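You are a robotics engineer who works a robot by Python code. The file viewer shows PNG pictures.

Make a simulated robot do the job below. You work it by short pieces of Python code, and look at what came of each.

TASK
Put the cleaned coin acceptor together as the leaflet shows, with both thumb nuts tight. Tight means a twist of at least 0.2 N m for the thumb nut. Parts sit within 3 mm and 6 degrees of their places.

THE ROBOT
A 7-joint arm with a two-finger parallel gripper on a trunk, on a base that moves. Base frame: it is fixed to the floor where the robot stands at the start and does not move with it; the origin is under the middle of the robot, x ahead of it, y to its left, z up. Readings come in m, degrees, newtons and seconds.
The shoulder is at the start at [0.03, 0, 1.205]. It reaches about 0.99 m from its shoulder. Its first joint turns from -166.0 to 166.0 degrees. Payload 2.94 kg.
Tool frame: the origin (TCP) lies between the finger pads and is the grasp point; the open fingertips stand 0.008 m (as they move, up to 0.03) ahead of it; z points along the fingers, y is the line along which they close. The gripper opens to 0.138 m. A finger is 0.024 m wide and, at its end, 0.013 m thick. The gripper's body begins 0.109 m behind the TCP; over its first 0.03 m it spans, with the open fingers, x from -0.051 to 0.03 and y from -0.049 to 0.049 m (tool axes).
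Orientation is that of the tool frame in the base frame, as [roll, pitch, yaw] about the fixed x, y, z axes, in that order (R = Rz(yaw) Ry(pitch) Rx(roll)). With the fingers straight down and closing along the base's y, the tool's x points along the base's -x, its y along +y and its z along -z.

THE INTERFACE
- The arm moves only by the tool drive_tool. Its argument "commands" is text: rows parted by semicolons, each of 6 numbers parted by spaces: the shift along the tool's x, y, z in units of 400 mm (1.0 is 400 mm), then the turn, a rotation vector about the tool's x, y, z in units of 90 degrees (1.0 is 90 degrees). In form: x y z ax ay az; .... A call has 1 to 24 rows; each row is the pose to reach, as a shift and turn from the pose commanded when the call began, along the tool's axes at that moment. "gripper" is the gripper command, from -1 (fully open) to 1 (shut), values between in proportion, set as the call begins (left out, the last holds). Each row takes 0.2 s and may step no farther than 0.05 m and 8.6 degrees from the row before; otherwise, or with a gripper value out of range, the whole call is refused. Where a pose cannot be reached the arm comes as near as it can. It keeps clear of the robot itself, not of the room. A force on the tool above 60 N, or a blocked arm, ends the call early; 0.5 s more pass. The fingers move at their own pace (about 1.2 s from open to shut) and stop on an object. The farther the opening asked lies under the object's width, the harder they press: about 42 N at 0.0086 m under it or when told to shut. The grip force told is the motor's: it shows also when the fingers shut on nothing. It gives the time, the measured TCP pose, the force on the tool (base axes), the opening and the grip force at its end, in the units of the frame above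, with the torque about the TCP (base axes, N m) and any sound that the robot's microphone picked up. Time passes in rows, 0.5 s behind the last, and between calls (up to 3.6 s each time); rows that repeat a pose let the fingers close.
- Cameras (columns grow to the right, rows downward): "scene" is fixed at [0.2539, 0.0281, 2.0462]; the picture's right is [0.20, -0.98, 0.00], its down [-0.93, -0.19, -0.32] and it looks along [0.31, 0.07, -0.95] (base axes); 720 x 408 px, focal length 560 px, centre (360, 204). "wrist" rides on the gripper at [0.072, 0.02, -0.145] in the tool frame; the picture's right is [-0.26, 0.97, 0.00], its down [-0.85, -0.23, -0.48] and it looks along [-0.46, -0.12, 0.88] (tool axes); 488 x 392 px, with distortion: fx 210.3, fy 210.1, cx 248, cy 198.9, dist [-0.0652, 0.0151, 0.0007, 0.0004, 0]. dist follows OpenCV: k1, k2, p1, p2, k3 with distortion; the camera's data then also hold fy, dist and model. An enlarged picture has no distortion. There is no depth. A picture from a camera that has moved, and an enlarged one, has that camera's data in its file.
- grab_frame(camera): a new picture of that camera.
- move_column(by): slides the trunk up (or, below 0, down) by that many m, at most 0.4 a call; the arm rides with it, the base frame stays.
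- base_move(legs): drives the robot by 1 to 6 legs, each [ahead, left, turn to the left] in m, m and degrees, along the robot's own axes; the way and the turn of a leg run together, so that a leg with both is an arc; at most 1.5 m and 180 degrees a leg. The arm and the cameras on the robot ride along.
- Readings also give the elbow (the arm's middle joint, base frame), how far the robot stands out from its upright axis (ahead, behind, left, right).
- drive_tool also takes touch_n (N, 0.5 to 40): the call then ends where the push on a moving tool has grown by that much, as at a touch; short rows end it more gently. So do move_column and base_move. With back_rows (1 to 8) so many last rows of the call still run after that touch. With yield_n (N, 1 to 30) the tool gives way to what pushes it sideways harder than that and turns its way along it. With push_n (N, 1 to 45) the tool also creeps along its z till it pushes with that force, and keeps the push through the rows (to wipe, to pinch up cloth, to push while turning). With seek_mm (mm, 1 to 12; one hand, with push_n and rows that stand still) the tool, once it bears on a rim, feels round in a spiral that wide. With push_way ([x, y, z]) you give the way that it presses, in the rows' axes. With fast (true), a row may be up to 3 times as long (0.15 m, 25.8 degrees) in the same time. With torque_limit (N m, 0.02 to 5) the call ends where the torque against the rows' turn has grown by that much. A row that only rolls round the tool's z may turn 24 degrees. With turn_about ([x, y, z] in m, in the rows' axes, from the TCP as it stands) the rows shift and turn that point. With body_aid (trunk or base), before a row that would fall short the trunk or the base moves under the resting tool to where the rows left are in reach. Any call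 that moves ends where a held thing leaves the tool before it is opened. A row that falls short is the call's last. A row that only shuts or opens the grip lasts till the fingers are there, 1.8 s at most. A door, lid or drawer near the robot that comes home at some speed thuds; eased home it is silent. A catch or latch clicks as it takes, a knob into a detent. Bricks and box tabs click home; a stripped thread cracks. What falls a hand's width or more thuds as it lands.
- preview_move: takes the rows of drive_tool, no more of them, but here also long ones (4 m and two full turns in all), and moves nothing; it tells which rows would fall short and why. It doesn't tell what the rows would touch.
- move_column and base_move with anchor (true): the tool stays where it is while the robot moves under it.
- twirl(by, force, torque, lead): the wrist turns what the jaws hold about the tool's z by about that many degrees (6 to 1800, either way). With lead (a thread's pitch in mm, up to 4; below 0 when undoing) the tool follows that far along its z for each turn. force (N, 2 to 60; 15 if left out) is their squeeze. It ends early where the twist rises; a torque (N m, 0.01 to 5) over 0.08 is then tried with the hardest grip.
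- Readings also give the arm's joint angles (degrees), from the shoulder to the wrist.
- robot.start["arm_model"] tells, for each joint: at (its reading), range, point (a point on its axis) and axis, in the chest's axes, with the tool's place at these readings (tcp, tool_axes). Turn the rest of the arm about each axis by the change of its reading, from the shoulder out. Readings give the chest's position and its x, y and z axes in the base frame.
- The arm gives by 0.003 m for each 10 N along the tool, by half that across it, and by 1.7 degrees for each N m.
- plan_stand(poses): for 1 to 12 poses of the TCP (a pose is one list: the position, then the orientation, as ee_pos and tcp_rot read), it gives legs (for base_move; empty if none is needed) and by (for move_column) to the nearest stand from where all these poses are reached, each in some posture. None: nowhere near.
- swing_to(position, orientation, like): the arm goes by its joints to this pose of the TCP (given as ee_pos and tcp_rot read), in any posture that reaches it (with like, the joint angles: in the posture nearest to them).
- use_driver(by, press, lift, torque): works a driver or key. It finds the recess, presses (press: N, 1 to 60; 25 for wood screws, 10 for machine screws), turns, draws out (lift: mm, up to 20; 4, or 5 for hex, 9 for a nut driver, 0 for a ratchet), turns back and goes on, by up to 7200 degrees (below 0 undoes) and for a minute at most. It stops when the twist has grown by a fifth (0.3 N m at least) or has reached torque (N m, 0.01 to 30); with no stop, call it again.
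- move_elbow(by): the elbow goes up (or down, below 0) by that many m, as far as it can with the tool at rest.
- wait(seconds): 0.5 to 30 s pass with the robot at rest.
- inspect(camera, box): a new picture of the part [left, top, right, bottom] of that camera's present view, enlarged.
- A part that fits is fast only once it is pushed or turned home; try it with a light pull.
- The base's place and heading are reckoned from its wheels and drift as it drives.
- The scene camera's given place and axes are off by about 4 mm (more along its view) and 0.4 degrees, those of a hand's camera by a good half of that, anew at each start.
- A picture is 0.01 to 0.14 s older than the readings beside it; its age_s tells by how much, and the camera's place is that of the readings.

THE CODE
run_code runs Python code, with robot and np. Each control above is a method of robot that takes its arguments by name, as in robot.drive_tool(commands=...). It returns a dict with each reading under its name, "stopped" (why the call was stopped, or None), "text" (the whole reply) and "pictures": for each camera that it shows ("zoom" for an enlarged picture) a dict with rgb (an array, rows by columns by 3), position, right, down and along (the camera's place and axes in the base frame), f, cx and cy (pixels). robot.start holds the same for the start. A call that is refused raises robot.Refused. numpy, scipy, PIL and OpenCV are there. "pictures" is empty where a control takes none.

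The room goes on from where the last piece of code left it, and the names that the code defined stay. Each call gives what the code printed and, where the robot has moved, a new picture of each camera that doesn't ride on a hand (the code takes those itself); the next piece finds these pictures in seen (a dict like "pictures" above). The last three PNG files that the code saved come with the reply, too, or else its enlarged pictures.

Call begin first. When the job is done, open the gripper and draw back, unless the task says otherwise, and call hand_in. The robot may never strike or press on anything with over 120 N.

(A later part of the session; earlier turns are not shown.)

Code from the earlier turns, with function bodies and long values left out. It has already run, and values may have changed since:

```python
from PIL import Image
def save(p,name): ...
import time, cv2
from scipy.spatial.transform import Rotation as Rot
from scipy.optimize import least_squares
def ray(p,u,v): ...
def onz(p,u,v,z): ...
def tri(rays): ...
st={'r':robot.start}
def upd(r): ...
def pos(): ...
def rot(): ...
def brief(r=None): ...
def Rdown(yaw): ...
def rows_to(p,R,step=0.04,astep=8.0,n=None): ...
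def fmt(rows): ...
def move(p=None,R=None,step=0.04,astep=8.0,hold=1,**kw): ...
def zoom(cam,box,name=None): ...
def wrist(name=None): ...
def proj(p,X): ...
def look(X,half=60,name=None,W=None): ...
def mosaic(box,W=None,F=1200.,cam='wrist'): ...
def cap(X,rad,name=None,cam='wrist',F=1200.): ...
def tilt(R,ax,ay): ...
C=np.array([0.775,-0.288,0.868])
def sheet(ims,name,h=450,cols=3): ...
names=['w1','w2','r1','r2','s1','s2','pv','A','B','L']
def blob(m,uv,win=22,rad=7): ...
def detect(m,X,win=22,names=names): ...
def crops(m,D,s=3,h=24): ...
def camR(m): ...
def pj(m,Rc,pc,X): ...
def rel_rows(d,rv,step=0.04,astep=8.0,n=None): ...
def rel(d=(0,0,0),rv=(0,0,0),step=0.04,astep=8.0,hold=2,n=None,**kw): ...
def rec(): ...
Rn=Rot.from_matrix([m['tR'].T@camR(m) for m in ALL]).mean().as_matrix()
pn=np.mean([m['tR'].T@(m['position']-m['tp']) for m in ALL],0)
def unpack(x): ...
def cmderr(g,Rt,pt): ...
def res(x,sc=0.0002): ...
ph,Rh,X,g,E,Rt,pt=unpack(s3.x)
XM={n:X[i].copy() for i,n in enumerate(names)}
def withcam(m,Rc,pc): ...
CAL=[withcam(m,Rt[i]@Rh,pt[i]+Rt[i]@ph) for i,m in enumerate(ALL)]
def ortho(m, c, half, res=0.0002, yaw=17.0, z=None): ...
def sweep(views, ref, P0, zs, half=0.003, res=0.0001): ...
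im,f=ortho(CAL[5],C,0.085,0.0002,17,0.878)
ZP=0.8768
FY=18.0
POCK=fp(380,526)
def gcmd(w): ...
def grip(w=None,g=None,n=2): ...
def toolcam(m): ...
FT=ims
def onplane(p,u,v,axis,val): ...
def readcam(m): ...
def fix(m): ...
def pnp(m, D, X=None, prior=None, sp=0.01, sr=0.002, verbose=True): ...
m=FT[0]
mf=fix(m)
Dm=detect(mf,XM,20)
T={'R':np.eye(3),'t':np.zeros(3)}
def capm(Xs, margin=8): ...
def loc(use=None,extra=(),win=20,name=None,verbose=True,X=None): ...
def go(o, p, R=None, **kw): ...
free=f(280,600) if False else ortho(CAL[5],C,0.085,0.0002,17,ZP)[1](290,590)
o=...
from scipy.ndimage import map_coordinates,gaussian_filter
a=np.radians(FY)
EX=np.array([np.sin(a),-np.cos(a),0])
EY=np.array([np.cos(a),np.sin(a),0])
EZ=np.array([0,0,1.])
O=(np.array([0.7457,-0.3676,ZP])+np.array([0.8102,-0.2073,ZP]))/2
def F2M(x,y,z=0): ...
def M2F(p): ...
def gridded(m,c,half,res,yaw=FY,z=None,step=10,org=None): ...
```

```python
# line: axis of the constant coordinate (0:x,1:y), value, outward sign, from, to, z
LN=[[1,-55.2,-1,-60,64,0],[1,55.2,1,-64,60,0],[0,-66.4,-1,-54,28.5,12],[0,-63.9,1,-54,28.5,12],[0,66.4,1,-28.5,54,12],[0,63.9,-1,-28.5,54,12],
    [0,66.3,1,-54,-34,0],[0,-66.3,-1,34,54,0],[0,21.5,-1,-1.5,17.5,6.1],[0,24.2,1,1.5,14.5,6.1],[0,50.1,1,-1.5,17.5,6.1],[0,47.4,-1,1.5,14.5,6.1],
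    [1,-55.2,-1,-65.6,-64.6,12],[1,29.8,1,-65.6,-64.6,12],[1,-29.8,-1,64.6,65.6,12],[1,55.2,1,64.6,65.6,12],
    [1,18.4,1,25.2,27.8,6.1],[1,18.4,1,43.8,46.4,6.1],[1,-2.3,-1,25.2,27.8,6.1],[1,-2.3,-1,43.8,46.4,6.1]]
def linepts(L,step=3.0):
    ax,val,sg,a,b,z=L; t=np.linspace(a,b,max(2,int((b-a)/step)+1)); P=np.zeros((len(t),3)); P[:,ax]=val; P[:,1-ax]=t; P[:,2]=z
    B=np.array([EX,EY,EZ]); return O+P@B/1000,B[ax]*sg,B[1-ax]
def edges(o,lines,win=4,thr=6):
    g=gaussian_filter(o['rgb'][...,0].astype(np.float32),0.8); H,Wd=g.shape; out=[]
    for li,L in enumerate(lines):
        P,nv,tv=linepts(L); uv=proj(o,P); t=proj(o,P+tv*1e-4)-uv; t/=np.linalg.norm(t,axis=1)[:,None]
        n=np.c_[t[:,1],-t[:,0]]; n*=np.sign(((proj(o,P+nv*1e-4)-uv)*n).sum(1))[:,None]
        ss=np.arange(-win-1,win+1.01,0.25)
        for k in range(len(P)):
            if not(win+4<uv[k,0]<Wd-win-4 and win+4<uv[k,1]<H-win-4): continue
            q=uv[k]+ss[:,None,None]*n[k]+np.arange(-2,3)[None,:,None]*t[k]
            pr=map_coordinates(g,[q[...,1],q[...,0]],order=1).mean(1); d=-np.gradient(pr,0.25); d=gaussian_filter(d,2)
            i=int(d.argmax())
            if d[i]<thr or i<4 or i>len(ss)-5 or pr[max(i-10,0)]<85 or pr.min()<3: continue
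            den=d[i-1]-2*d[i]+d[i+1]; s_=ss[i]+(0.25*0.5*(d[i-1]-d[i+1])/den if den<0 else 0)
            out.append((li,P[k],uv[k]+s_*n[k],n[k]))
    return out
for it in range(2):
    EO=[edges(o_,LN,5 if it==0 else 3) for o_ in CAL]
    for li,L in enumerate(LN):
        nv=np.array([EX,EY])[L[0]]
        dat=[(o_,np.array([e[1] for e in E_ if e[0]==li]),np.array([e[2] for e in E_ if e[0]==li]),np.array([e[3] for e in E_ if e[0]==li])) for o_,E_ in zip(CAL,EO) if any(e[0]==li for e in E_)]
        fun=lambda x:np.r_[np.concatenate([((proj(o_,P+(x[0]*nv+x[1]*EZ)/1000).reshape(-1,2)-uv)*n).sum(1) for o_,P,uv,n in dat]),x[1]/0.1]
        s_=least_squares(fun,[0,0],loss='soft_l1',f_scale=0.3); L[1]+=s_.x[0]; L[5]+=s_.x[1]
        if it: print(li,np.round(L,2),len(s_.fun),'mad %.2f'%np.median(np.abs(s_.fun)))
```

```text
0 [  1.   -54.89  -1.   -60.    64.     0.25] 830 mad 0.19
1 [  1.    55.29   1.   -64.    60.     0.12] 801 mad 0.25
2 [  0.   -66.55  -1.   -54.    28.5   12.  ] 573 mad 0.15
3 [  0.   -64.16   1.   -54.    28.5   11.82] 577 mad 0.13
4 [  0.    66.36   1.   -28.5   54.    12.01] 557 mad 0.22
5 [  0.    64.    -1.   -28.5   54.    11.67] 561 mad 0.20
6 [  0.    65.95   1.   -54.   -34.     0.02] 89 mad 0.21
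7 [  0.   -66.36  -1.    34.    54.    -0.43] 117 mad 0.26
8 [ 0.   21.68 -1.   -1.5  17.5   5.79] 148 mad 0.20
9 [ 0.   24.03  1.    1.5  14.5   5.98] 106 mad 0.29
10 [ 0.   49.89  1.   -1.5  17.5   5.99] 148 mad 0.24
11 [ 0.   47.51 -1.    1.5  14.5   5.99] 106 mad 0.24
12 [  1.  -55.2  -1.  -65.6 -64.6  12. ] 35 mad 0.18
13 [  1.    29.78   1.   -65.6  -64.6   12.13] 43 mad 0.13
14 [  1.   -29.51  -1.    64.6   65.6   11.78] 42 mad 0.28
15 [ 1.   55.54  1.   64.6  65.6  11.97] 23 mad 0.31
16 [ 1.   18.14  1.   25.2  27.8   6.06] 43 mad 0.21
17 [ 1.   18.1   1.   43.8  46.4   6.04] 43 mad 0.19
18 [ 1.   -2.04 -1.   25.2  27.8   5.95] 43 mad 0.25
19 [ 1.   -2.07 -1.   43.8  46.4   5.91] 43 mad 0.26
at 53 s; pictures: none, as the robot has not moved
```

```python
ACT={'pins':list(names),'lines':list(range(len(LN)))}
def solve(m,Dm,E_,prior,start,sr=0.002):
    R0,p0=prior; ks=[n for n in Dm if Dm[n][1]>40 and Dm[n][3]<0.8]
    P3=np.array([XM[n] for n in ks]).reshape(-1,3); uv=np.array([Dm[n][0] for n in ks]).reshape(-1,2); sg=np.array([0.2 if Dm[n][3]<0.45 and n!='L' else 0.5 for n in ks])
    EP=np.array([e[1] for e in E_]).reshape(-1,3);EU=np.array([e[2] for e in E_]).reshape(-1,2);EN=np.array([e[3] for e in E_]).reshape(-1,2)
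    def cam(x): return Rot.from_rotvec(x[3:]).as_matrix()@R0,p0+x[:3]
    def f(x):
        Rt,pt=cam(x); Rc,pc=Rt@Rh,pt+Rt@ph
        return np.r_[((pj(m,Rc,pc,P3)-uv)/sg[:,None]).ravel(),((pj(m,Rc,pc,EP)-EU)*EN).sum(1)/0.6,x[:2]/0.02,x[2]/0.0015,x[3:5]/sr,x[5]/0.03]
    x0=np.r_[start[1]-p0,Rot.from_matrix(start[0]@R0.T).as_rotvec()]
    s=least_squares(f,x0,x_scale=0.001,loss='soft_l1',f_scale=1.5)
    s=least_squares(f,s.x,x_scale=0.001,loss='cauchy',f_scale=1.5)
    Rt,pt=cam(s.x); o=withcam(m,Rt@Rh,pt+Rt@ph); o['Rt'],o['pt']=Rt,pt
    o['err']=dict(zip(ks,np.linalg.norm(pj(m,Rt@Rh,pt+Rt@ph,P3)-uv,axis=1).round(1).tolist()))
    ee=s.fun[2*len(ks):-6]*0.6; o['ne']=(int((np.abs(ee)<0.8).sum()),len(ee)); o['D']=Dm; o['E']=E_
    return o
def locm(m,win=20,verbose=True,update=True):
    mf=fix(m); R0,p0=T['R']@mf['Rt'],T['R']@mf['pt']+T['t']
    o=withcam(m,R0@Rh,p0+R0@ph); o['Rt'],o['pt']=R0,p0
    lines=[LN[i] for i in ACT['lines']]
    for wp,we in ((win,0),(6,6),(3,2.5)):
        Dm=detect(o,XM,wp,ACT['pins'])
        if we==0:
            Dm={n:d for n,d in Dm.items() if d[1]>70 and d[3]<0.5}
            if len(Dm)<2: we=7; Dm={}
        o=solve(m,Dm,edges(o,lines,we) if we else [],(R0,p0),(o['Rt'],o['pt']))
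    good=[n for n in o['err'] if o['err'][n]<0.8]
    if update and (len(good)>=2 or o['ne'][0]>40):
        dy=Rot.from_matrix(o['Rt']@mf['Rt'].T).as_rotvec()[2]; T['R']=Rot.from_rotvec([0,0,dy]).as_matrix(); T['t']=o['pt']-T['R']@mf['pt']
    e=Rot.from_matrix(Rdown(FY).T@o['Rt']).as_euler('xyz',degrees=True)
    if verbose: print('loc pins',good,'edges',o['ne'],'tcp(F)',M2F(o['pt']).round(2),'lean/yaw',e.round(2))
    st['o']=o; return o
FRAME=[F2M(x,y,z) for x in(-68,68) for y,z in((-57,0),(57,30))]
def loc(win=20,name=None,verbose=True,extra=()):
    o=locm(capm(FRAME+list(extra),4),win,verbose)
    if name: save(o,name)
    return o
o=loc()
for d in [(0.0005,0,0),(0.0005,0,0),(-0.0005,0,0),(0,0.0005,0),(0,-0.001,0),(0,0,0.001),(0,0,0)]:
    p0=o['pt']; rel(d); o=loc(verbose=False); print(np.array(d)*1000,(o['Rt'].T@(o['pt']-p0)*1000).round(2),o['err'],o['ne'])
save(o,'z.png')
```

```text
loc pins ['w1', 'w2', 'A'] edges (170, 174) tcp(F) [-27.25 -35.88  47.69] lean/yaw [ 0.11 -0.11 -0.25]
[0.5 0.  0. ] [ 0.   -0.19 -0.05] {'w1': 0.3, 'w2': 0.3, 'A': 0.2} (172, 174)
[0.5 0.  0. ] [ 0.89  0.09 -1.03] {'w1': 0.2, 'w2': 0.1, 'A': 0.2} (169, 174)
[-0.5  0.   0. ] [0.04 0.03 0.03] {'w1': 0.3, 'w2': 0.1, 'A': 0.2} (171, 175)
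[0.  0.5 0. ] [-0.1   1.01  0.05] {'w1': 0.3, 'w2': 0.1, 'A': 0.3} (170, 175)
[ 0. -1.  0.] [ 0.13 -1.07 -0.  ] {'w1': 0.2, 'w2': 0.1, 'A': 0.2} (167, 171)
[0. 0. 1.] [ 0.09 -0.01  1.03] {'w1': 0.3, 'w2': 0.2, 'A': 0.1} (169, 172)
[0 0 0] [-0.1  -0.04 -0.09] {'w1': 0.2, 'w2': 0.2, 'A': 0.3} (167, 169)
at 58 s; pictures: scene, z.png
```

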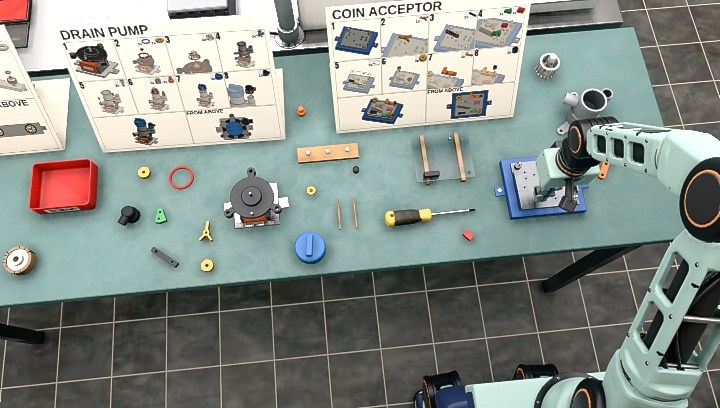

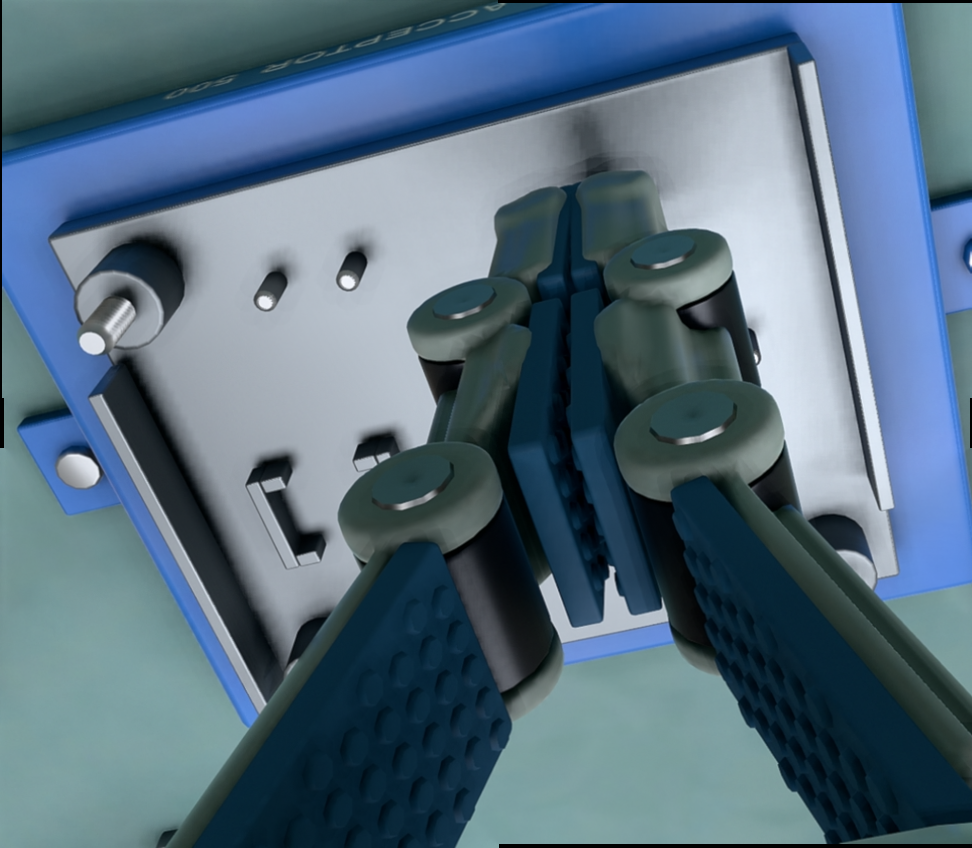

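```python
acc=np.zeros(3); pS=o['pt'].copy()
for d in [(0.0015,0,0),(0.0025,0,0),(-0.0014,0,0),(0,0.0016,0),(0,-0.0025,0),(0,0,-0.0025),(0.0003,0,0.0025),(0.0003,0,-0.0025),(0.0003,0.0003,0.0025),(0.0003,0,0),(0.0003,0,0),(0.0003,0,0),(0.0003,0,0)]:
    p0=o['pt']; rel(d); acc+=d; o=loc(verbose=False); print(np.array(d)*1000,(o['Rt'].T@(o['pt']-p0)*1000).round(2),'cum err',((o['Rt'].T@(o['pt']-pS)-acc)*1000).round(2),st['r']['joint angles'],st['r']['chest position'])
save(o,'z.png')
```

```text
[1.5 0.  0. ] [ 1.71 -0.53  0.11] cum err [ 0.21 -0.53  0.11] [18.5, 35.7, 11.2, 114.0, -12.5, 31.3, 0.4] [0.265, -0.3462, 1.2053]
[2.5 0.  0. ] [ 2.16  0.47 -0.15] cum err [-0.13 -0.06 -0.04] [18.5, 35.5, 11.2, 114.4, -12.5, 31.1, 0.4] [0.265, -0.3462, 1.2053]
[-1.4  0.   0. ] [-1.13 -0.2   0.13] cum err [ 0.14 -0.26  0.09] [18.5, 35.6, 11.2, 114.2, -12.5, 31.2, 0.4] [0.2649, -0.3462, 1.2053]
[0.  1.6 0. ] [-0.07  1.55  0.07] cum err [ 0.07 -0.31  0.16] [18.3, 35.6, 11.1, 114.2, -12.5, 31.2, 0.6] [0.265, -0.3462, 1.2053]
[ 0.  -2.5  0. ] [ 0.17 -2.03 -0.26] cum err [ 0.24  0.15 -0.09] [18.6, 35.6, 11.2, 114.2, -12.5, 31.2, 0.3] [0.265, -0.3462, 1.2053]
[ 0.   0.  -2.5] [-0.85 -0.17 -2.48] cum err [-0.61 -0.02 -0.07] [18.7, 35.3, 11.3, 114.1, -12.4, 31.6, 0.2] [0.2649, -0.3462, 1.2053]
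[0.3 0.  2.5] [0.55 0.07 3.02] cum err [-0.35  0.05  0.46] [18.5, 35.7, 11.1, 114.1, -12.5, 31.2, 0.3] [0.265, -0.3462, 1.2053]
[ 0.3  0.  -2.5] [ 0.82  0.11 -3.05] cum err [ 0.17  0.16 -0.09] [18.7, 35.3, 11.2, 114.3, -12.4, 31.5, 0.2] [0.265, -0.3462, 1.2053]
[0.3 0.3 2.5] [-0.35  0.94  3.54] cum err [-0.48  0.81  0.94] [18.4, 35.7, 11.1, 114.3, -12.5, 31.1, 0.5] [0.2649, -0.3463, 1.2053]
[0.3 0.  0. ] [ 0.16 -1.15 -0.29] cum err [-0.62 -0.34  0.65] [18.5, 35.7, 11.1, 114.3, -12.5, 31.1, 0.3] [0.265, -0.3462, 1.2053]
[0.3 0.  0. ] [0.92 1.24 0.1 ] cum err [0.   0.91 0.75] [18.4, 35.6, 11.1, 114.5, -12.5, 31.0, 0.5] [0.265, -0.3463, 1.2053]
[0.3 0.  0. ] [-0.11 -0.02 -0.05] cum err [-0.4   0.88  0.7 ] [18.4, 35.6, 11.1, 114.5, -12.5, 31.0, 0.4] [0.265, -0.3462, 1.2053]
[0.3 0.  0. ] [ 0.07 -1.02 -0.02] cum err [-0.64 -0.14  0.68] [18.6, 35.6, 11.1, 114.5, -12.5, 31.0, 0.3] [0.265, -0.3462, 1.2053]
at 67 s; pictures: scene, z.png
```

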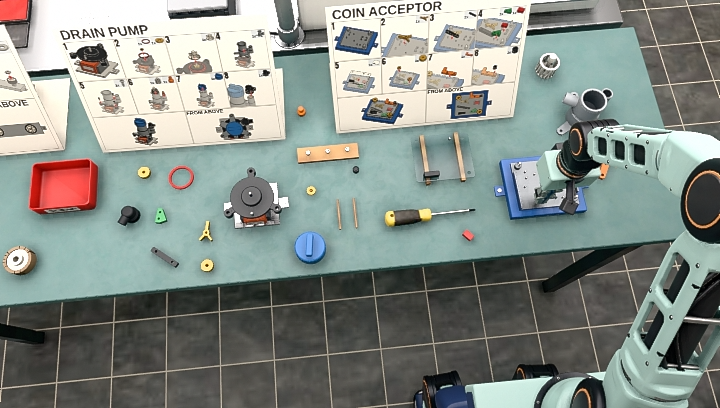

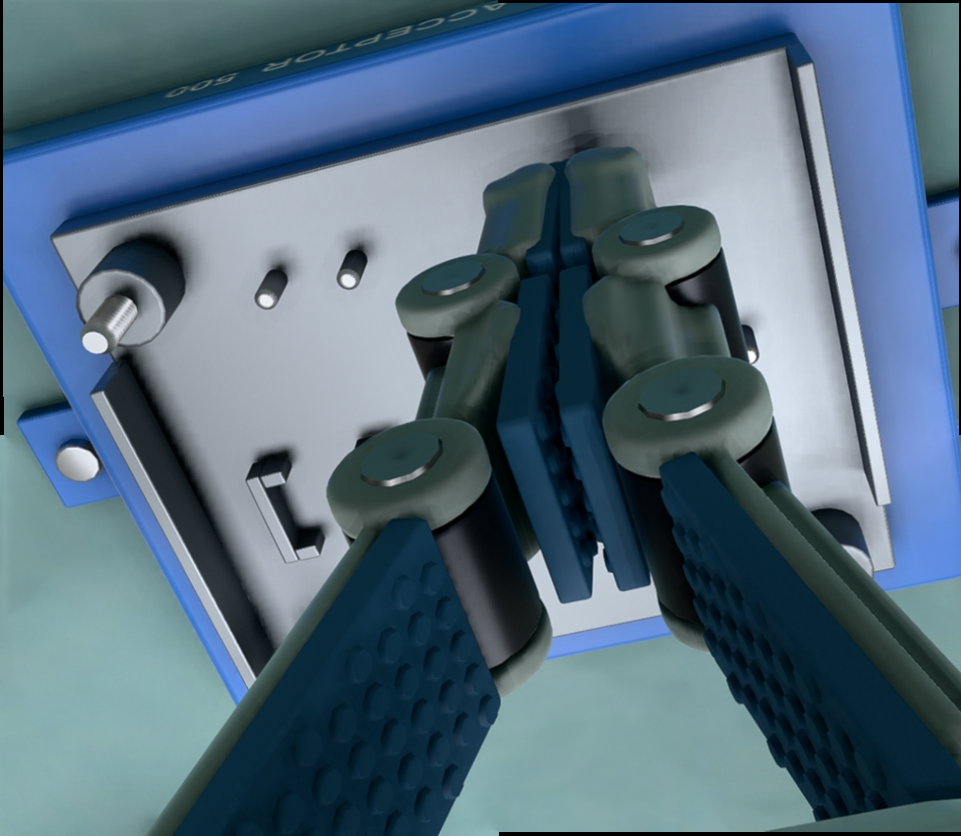

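```python
rel((0,0,0.010)); o=loc()
r=rel((0,0,0.014),step=0.001,hold=0,touch_n=2.0); print(r['text'])
r=upd(robot.wait(seconds=1)); brief(); o=loc()
```

```text
loc pins [] edges (154, 183) tcp(F) [-26.21 -40.48  37.58] lean/yaw [-0.18  0.25 -0.18]
STOPPED: stopped in row 13: the force on the tool changed by as much as was asked; the commanded pose now lies on the row's line, as far along as the tool got
time: 70.4
ee_pos: [0.7325, -0.2744, 0.9033]
tcp_rot: [-180.0, 0.2, -161.7]
wrist_force: [0.2, 0.5, 0.7]
torque: [0.0, -0.02, 0.01]
gripper_width: 0.0
grip_force: 33.3
joint angles: [17.8, 38.2, 10.2, 114.2, -13.1, 28.6, 0.8]
elbow: [0.5443, -0.3325, 1.4646]
joints allow a turn about the tool's z of: [230.0, -220.0]
trunk travel left (down, up): [-0.425, 0.028]
robot x, y, heading: [0.2661, -0.3464, 17.4]
stands out: [0.518, 0.283, 0.283, 0.283]
chest position: [0.2649, -0.3462, 1.2053]
chest axes: [[0.9546, 0.298, 0.0], [-0.298, 0.9546, 0.0], [0.0, 0.0, 1.0]]
stopped in row 13: the force on the tool changed by as much as was asked; the commanded pose now lies on the row's line, as far along as the tool got
t 71.4 pos [0.7324, -0.2744, 0.9033] rot [-180.0, 0.2, -161.7] F [0.6, 0.4, 0.1] T [-0.01, 0.02, 0.0] w 0.0 gf 33.4 stop None
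   >> mean force: [0.0, 0.02, 0.4]
loc pins [] edges (150, 181) tcp(F) [-26.2  -40.1   27.83] lean/yaw [-0.02  0.16 -0.16]
at 71 s; pictures: scene, 557_zoom.png, 558_zoom.png, 559_zoom.png
```

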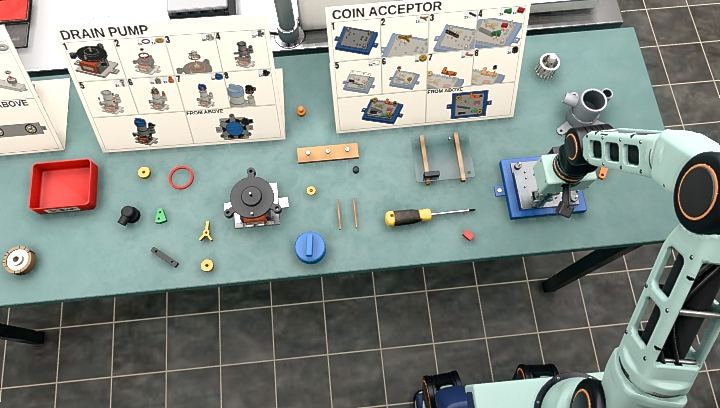

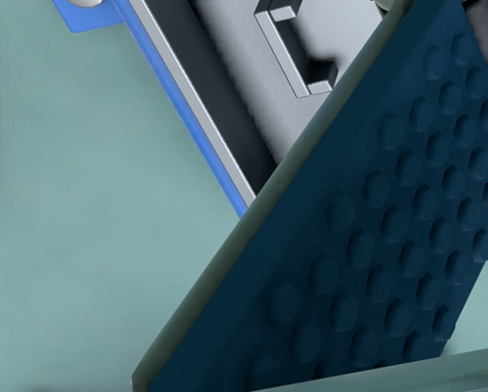

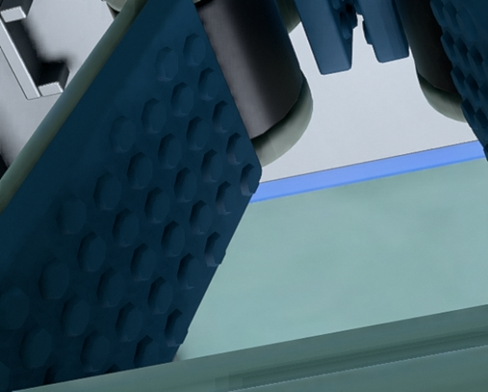

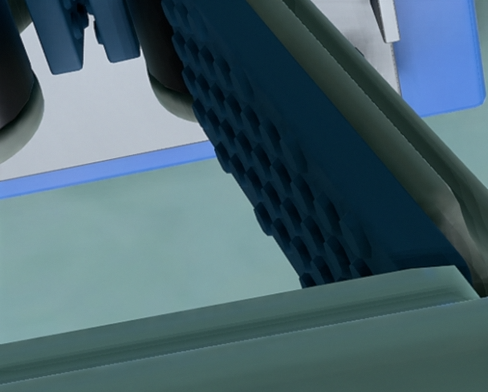

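```python
def overlay(o,name='z.png',pts=()):
    im=o['rgb'].copy()
    for L in LN:
        for uv in proj(o,linepts(L,4)[0]): cv2.circle(im,(int(round(uv[0])),int(round(uv[1]))),1,(255,0,0),-1)
    for n in names:
        uv=proj(o,XM[n]); cv2.circle(im,(int(round(uv[0])),int(round(uv[1]))),2,(255,0,255),-1)
    for p in pts:
        uv=proj(o,p); cv2.circle(im,(int(round(uv[0])),int(round(uv[1]))),2,(0,255,0),-1)
    Image.fromarray(im).save(name)
print(o['err'],{n:np.round(d[1:],1) for n,d in o['D'].items()}); overlay(o)
```

```text
{'w1': 2.3, 'w2': 2.3, 'A': 2.3} {'w1': array([119.4,   7.2,   0.4]), 'w2': array([120.5,   7.2,   0.3]), 'r1': array([-5.6,  5.4,  1.4]), 'r2': array([5.3, 8.8, 1.3]), 's1': array([-0.6,  7.7,  1.3]), 's2': array([0.7, 6.3, 1.4]), 'pv': array([4.2, 6.2, 1.2]), 'A': array([92.3, 12.5,  0.2]), 'B': array([0.1, 9.9, 2.4]), 'L': array([-0.1,  8.4,  1.7])}
at 71 s; pictures: z.png
```

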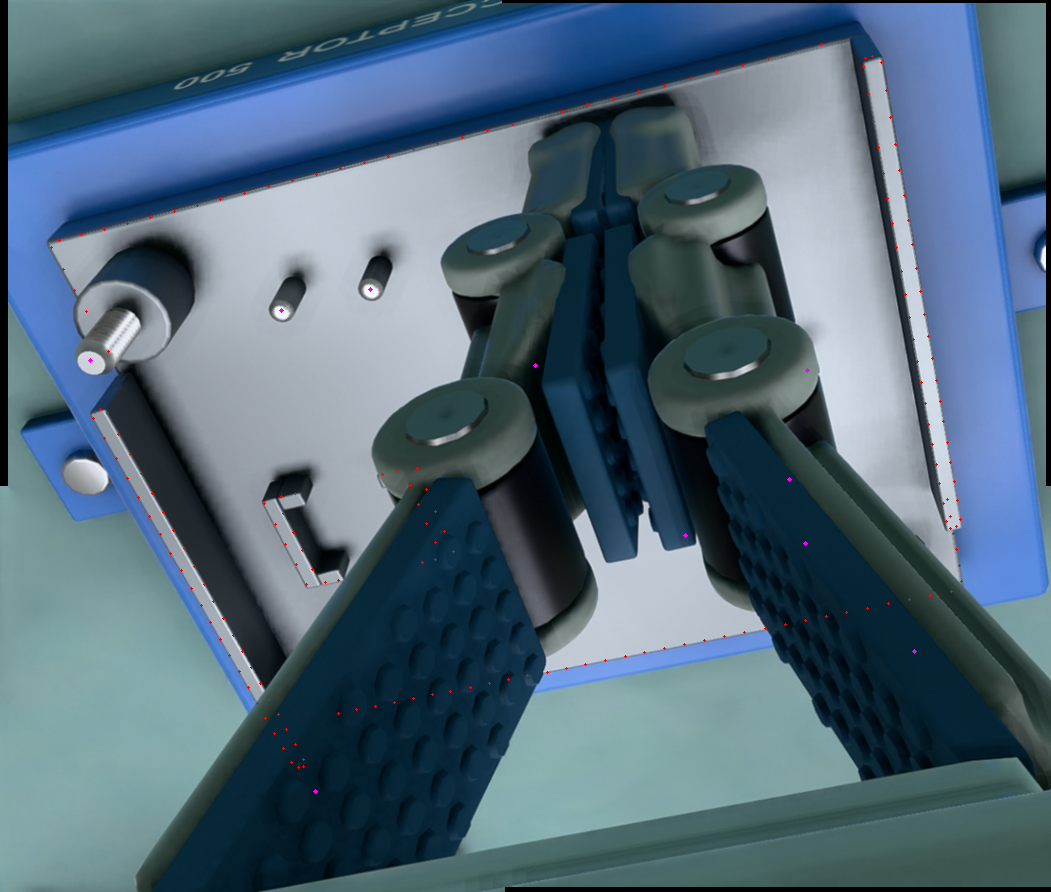

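```python
def solve(m,Dm,E_,prior,start,sr=0.002):
    R0,p0=prior; ks=[n for n in Dm if Dm[n][1]>40 and Dm[n][3]<0.8]
    P3=np.array([XM[n] for n in ks]).reshape(-1,3); uv=np.array([Dm[n][0] for n in ks]).reshape(-1,2); sg=np.array([0.2 if Dm[n][3]<0.45 and n!='L' else 0.5 for n in ks])
    EP=np.array([e[1] for e in E_]).reshape(-1,3);EU=np.array([e[2] for e in E_]).reshape(-1,2);EN=np.array([e[3] for e in E_]).reshape(-1,2)
    ES=np.array([3.0 if e[0] in(0,1) else 0.9 for e in E_])
    def cam(x): return Rot.from_rotvec(x[3:]).as_matrix()@R0,p0+x[:3]
    def f(x):
        Rt,pt=cam(x); Rc,pc=Rt@Rh,pt+Rt@ph
        return np.r_[((pj(m,Rc,pc,P3)-uv)/sg[:,None]).ravel(),((pj(m,Rc,pc,EP)-EU)*EN).sum(1)/ES,x[:2]/0.02,x[2]/0.0015,x[3:5]/sr,x[5]/0.03]
    x0=np.r_[start[1]-p0,Rot.from_matrix(start[0]@R0.T).as_rotvec()]
    s=least_squares(f,x0,x_scale=0.001,loss='soft_l1',f_scale=1.5)
    s=least_squares(f,s.x,x_scale=0.001,loss='cauchy',f_scale=1.5)
    Rt,pt=cam(s.x); o=withcam(m,Rt@Rh,pt+Rt@ph); o['Rt'],o['pt']=Rt,pt
    o['err']=dict(zip(ks,np.linalg.norm(pj(m,Rt@Rh,pt+Rt@ph,P3)-uv,axis=1).round(1).tolist()))
    ee=s.fun[2*len(ks):-6]*ES; o['ne']=(int((np.abs(ee)<1.0).sum()),len(ee)); o['D']=Dm; o['E']=E_
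    return o
o=loc()
rel((0,0,-0.006)); grip(0.028,n=4)
r=rel((0,0,0.012),step=0.0007,hold=0,touch_n=2.0)
r=upd(robot.wait(seconds=1)); brief(); o=loc(name='z.png')
rel((0,0,-0.07)); brief()
```

```text
loc pins ['w1', 'w2', 'A'] edges (147, 154) tcp(F) [-26.27 -40.59  27.63] lean/yaw [ 0.08 -0.09 -0.26]
STOPPED: stopped in row 7: the force on the tool changed by as much as was asked; the commanded pose now lies on the row's line, as far along as the tool got
t 76.4 pos [0.7318, -0.2746, 0.9073] rot [-180.0, 0.2, -161.7] F [0.5, -0.1, 0.2] T [0.02, 0.01, 0.02] w 0.0281 gf 0.0 stop None
   >> mean force: [0.18, 0.12, 0.21]
loc pins ['w1', 's2', 'pv', 'A'] edges (96, 103) tcp(F) [-26.36 -41.04  30.9 ] lean/yaw [ 0.06 -0.05 -0.25]
t 77.3 pos [0.7294, -0.2752, 0.9773] rot [180.0, 0.2, -161.7] F [-0.4, -0.4, -0.6] T [-0.03, 0.0, 0.0] w 0.0281 gf 0.2 stop None
   >> mean force: [-0.34, -0.01, 0.47]
   >> joints allow a turn about the tool's z of: [230.0, -210.0]
at 77 s; pictures: scene, z.png
```

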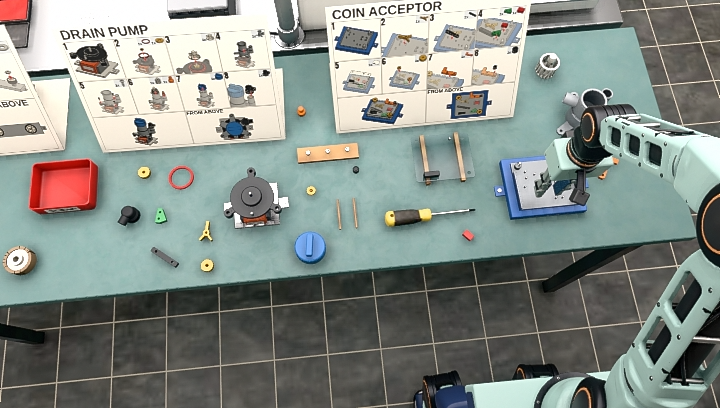

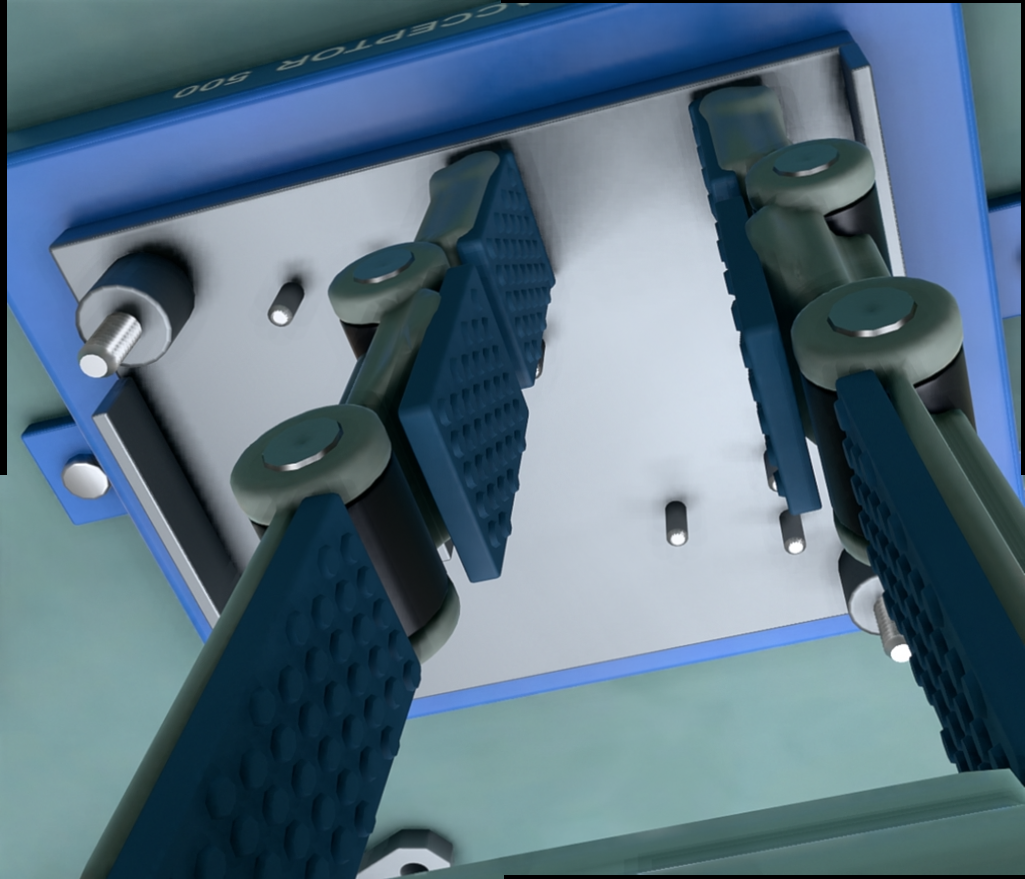

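```python
def TIP(w): return (30.4-(w*1000/2-17)**2/105)/1000
def est():
    Rt,pt=readcam(wrist())
    R=Rot.from_matrix([Rt,Rt,rot()]).mean().as_matrix()
    return {'Rt':R,'pt':0.6*pt+0.4*pos()}
def goto(p,R=None,**kw):
    e=est(); R=e['Rt'] if R is None else R
    ang=Rot.from_matrix(e['Rt'].T@R).magnitude()
    assert np.degrees(ang)<8*22 and np.linalg.norm(np.array(p)-e['pt'])<0.04*22
    return go(e,p,R,**kw)
def drive(left,ahead=0):
    # sideways along the bench, holding u and heading
    x,y,h=st['r']['robot x, y, heading']
    r=upd(robot.base_move(legs=[[ahead,left,17.2-h]])); print(r['robot x, y, heading'],r['stopped']); return r
def stand(v,u=0.16):
    x,y,h=st['r']['robot x, y, heading']; a=np.radians(17.1)
    tgt=u*np.array([np.cos(a),np.sin(a)])+v*np.array([-np.sin(a),np.cos(a)]); d=tgt-[x,y]; b=np.radians(h)
    r=upd(robot.base_move(legs=[[float(d@[np.cos(b),np.sin(b)]),float(d@[-np.sin(b),np.cos(b)]),0.0]])); print('base',r['robot x, y, heading'],r['stopped']); return r
goto([0.72,-0.215,1.06],Rdown(17.3)); grip(0.138,n=3)
stand(0.30); brief()
W=wrist('w.png')
```

```text
base [0.0641, 0.3431, 17.1] None
t 86.9 pos [0.5194, 0.47, 1.0598] rot [-179.9, -0.1, -163.4] F [0.2, -1.0, -0.5] T [0.01, -0.03, 0.02] w 0.1383 gf 0.1 stop None
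at 87 s; pictures: scene, w.png
```

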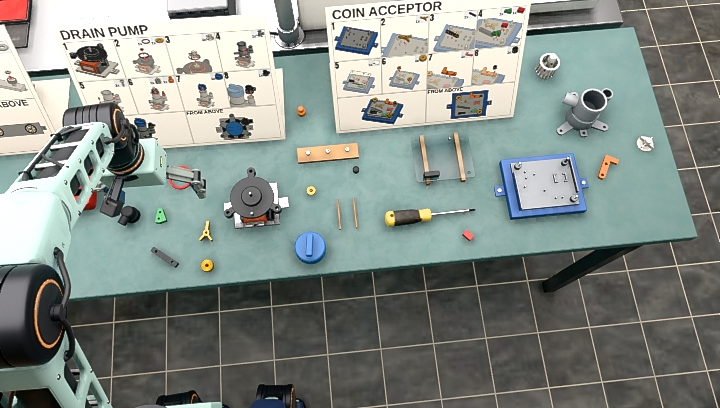

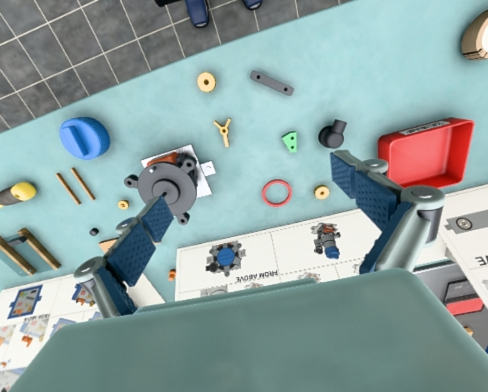

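```python
grip(0.10,n=3)
CL=np.array([0.490,0.478,0.85]); VL=[]
for yaw in (17,90,-56):
    goto([0.495,0.478,0.965],Rdown(yaw)); VL.append(fix(cap(CL,0.105)))
goto([0.495,0.478,0.965],Rdown(17))
sheet([ortho(m,CL,0.1,0.0003,17,0.855)[0] for m in VL],'sheet.png',660,3)
```

```text
at 99 s; pictures: scene, sheet.png
```

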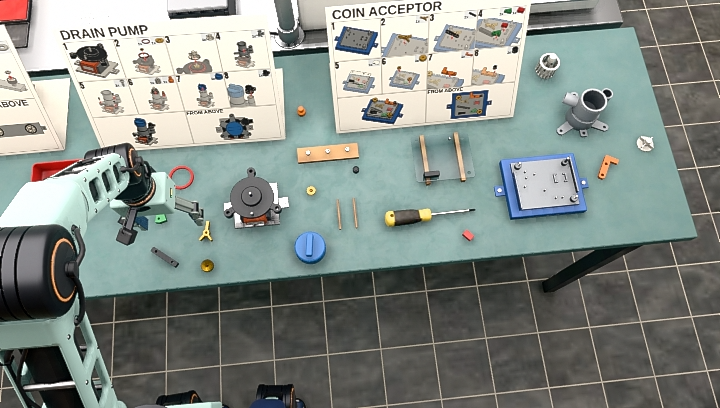

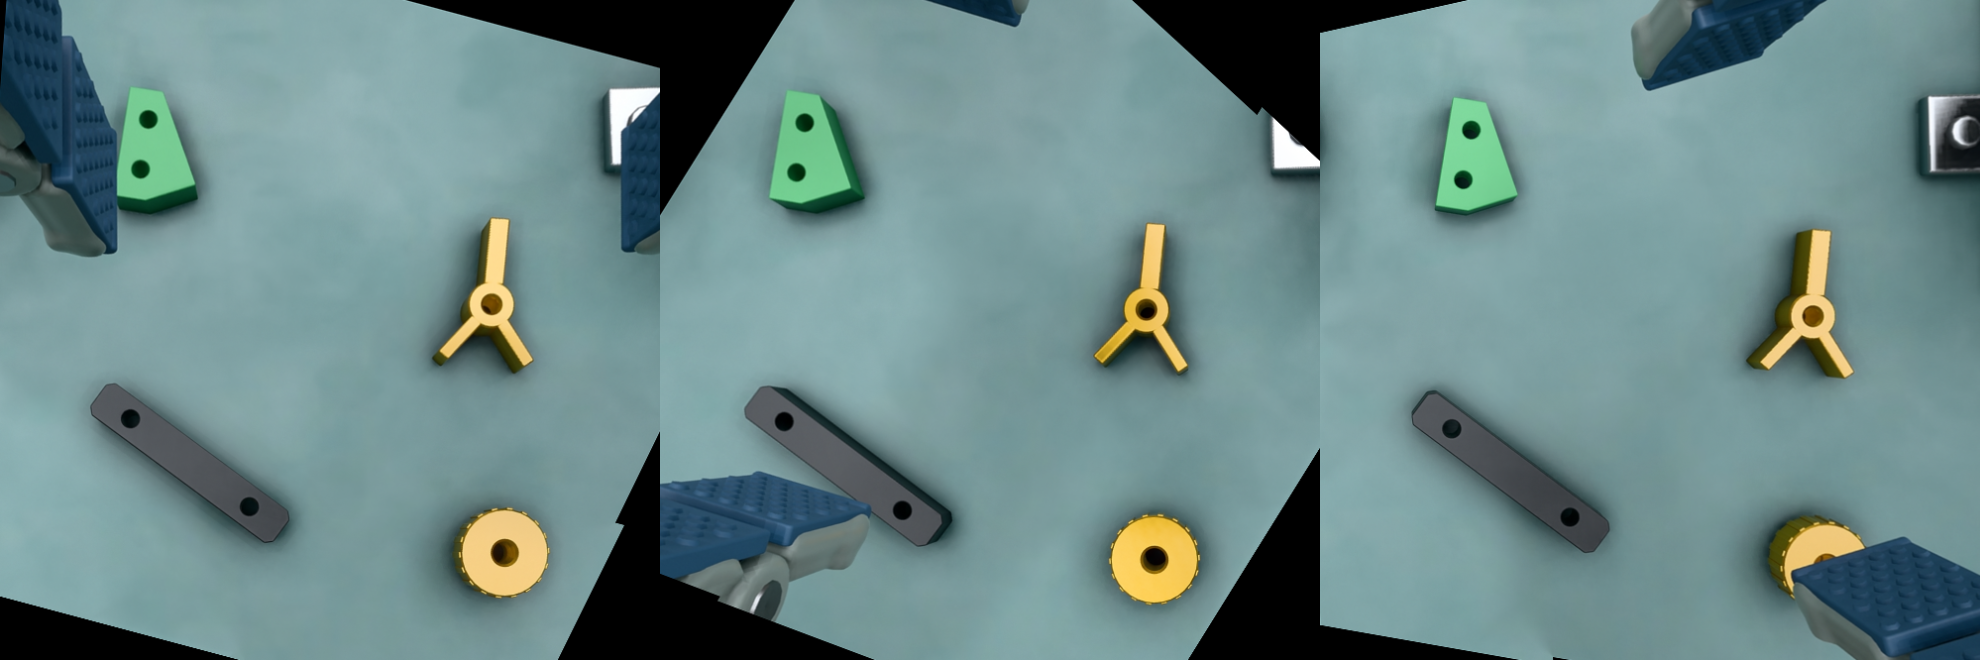

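```python
def circle(m,c,r0,z=None,pol=1,res=0.00005,span=0.35,chan=None,iters=3,arc=None,ret=False):
    # circle on plane z near c; pol=+1: darker inside
    c=np.array(c,float)
    if z is not None:
        o_=m['position']; c=o_+(c-o_)*(z-o_[2])/(c[2]-o_[2])
    g=m['rgb'].astype(np.float32); g=g.mean(2) if chan is None else g@np.array(chan,np.float32); g=gaussian_filter(g,0.7)
    ang=np.linspace(0,2*np.pi,72,endpoint=False) if arc is None else np.radians(np.linspace(*arc,60)); r=r0
    for it in range(iters):
        sp=span if it==0 else span/2
        rs=np.arange(r*(1-sp),r*(1+sp),res/2); dirs=np.c_[np.cos(ang),np.sin(ang),0*ang]
        uv=proj(m,(c+dirs[:,None]*rs[None,:,None]).reshape(-1,3)).reshape(len(ang),-1,2)
        pr=map_coordinates(g,[uv[...,1],uv[...,0]],order=1); d=gaussian_filter(pol*np.gradient(pr,axis=1),(0.0,2)); re=rs[d.argmax(1)]
        Pn=c[:2]+dirs[:,:2]*re[:,None]
        s=least_squares(lambda x:(np.linalg.norm(Pn-x[:2],axis=1)-x[2])*1000,[*c[:2],r],loss='cauchy',f_scale=0.08,x_scale=0.001)
        c[:2]=s.x[:2]; r=s.x[2]
    return c,r,float(np.median(np.abs(s.fun)))
fs=ortho(VL[0],CL,0.1,0.0003,17,0.855)[1]; k=666/660
H={'wa':[(148,119),(804,122),(1471,129)],'wb':[(140,169),(796,172),(1463,179)],'ra':[(130,418),(784,421),(1451,428)],'rb':[(249,506),(902,510),(1570,517)],'cr':[(491,303),(1146,309),(1813,315)],'nut':[(504,552),(1154,559),None]}
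HO={}
for n,l in H.items():
    HO[n]=[]
    for i,q in enumerate(l):
        if q is None: continue
        c,r,e=circle(VL[i],fs((q[0]-660*i)*k,q[1]*k),0.004 if n=='nut' else 0.003); HO[n].append((i,proj(VL[i],c),r,e))
    print(n,tri([ray(VL[i],*uv) for i,uv,_,_ in HO[n]]),[(round(r*1000,2),round(e,2)) for _,_,r,e in HO[n]])
def miniBA(views,HO,known=()):
    ks=list(HO); X0_=np.array([tri([ray(views[h[0]],*h[1]) for h in HO[n]])[0] for n in ks]); nv=len(views)
    def cams(x):
        E=x[:6*nv].reshape(-1,6); return [(Rot.from_rotvec(e[3:]).as_matrix()@camR(m),m['position']+e[:3]) for e,m in zip(E,views)]
    def f(x):
        X=X0_+x[6*nv:].reshape(-1,3); cs=cams(x); out=[(x[:6*nv].reshape(-1,6)/np.array([0.0006]*3+[0.0012]*3)).ravel()]
        for j,n in enumerate(ks):
            for h in HO[n]: out.append((pj(views[h[0]],*cs[h[0]],X[j])-h[1])/0.3)
        for a_,b_,d_ in known: out.append([(np.linalg.norm(X[ks.index(a_)]-X[ks.index(b_)])-d_)/0.00005])
        return np.concatenate(out)
    s=least_squares(f,np.zeros(6*nv+3*len(ks)),x_scale=0.001,loss='soft_l1',f_scale=2)
    return dict(zip(ks,X0_+s.x[6*nv:].reshape(-1,3))),[withcam(m,*c) for m,c in zip(views,cams(s.x))],float(np.sqrt(np.mean(s.fun**2)))
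XL,VLc,e=miniBA(VL,HO); print(XL,e,np.linalg.norm(XL['ra']-XL['rb']),np.linalg.norm(XL['wa']-XL['wb']))
sheet([gridded(m,XL[n],0.035,0.0001,17,step=5) for n in('cr','wa') for m in VLc],'sheet.png',700,3)
```

```text
wa (array([0.532 , 0.5476, 0.8604]), [0.0006620725568604048, 0.0005737055855438699, 0.0010301908831788994]) [(np.float64(2.78), 0.03), (np.float64(2.76), 0.02), (np.float64(2.77), 0.02)]
wb (array([0.5172, 0.5455, 0.8605]), [0.0006412496647234703, 0.0005626357411590891, 0.0010342840535775147]) [(np.float64(2.79), 0.02), (np.float64(2.76), 0.03), (np.float64(2.76), 0.02)]
ra (array([0.4456, 0.527 , 0.8609]), [0.0005856658321735557, 0.00046812929587860825, 0.001040417499922786]) [(np.float64(2.87), 0.02), (np.float64(2.83), 0.03), (np.float64(2.89), 0.02)]
rb (array([0.4308, 0.4859, 0.861 ]), [0.0007673815991736937, 0.00033398181210815347, 0.001084713687954141]) [(np.float64(2.87), 0.02), (np.float64(2.86), 0.03), (np.float64(2.84), 0.03)]
cr (array([0.5088, 0.4345, 0.861 ]), [0.0009582406258654417, 0.00046225645025681943, 0.001144794550705286]) [(np.float64(3.26), 0.03), (np.float64(3.3), 0.02), (np.float64(3.27), 0.03)]
nut (array([0.4399, 0.4104, 0.8656]), [0.00041337625413899226, 0.0004133762541390263]) [(np.float64(4.25), 0.02), (np.float64(4.28), 0.02)]
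{'wa': array([0.5319, 0.5473, 0.8608]), 'wb': array([0.5171, 0.5453, 0.8608]), 'ra': array([0.4456, 0.5269, 0.8609]), 'rb': array([0.4308, 0.4858, 0.8609]), 'cr': array([0.5088, 0.4344, 0.8608]), 'nut': array([0.4392, 0.4103, 0.864 ])} 0.69635119966832 0.04368594356469131 0.014909839150502174
at 99 s; pictures: none, as the robot has not moved
```

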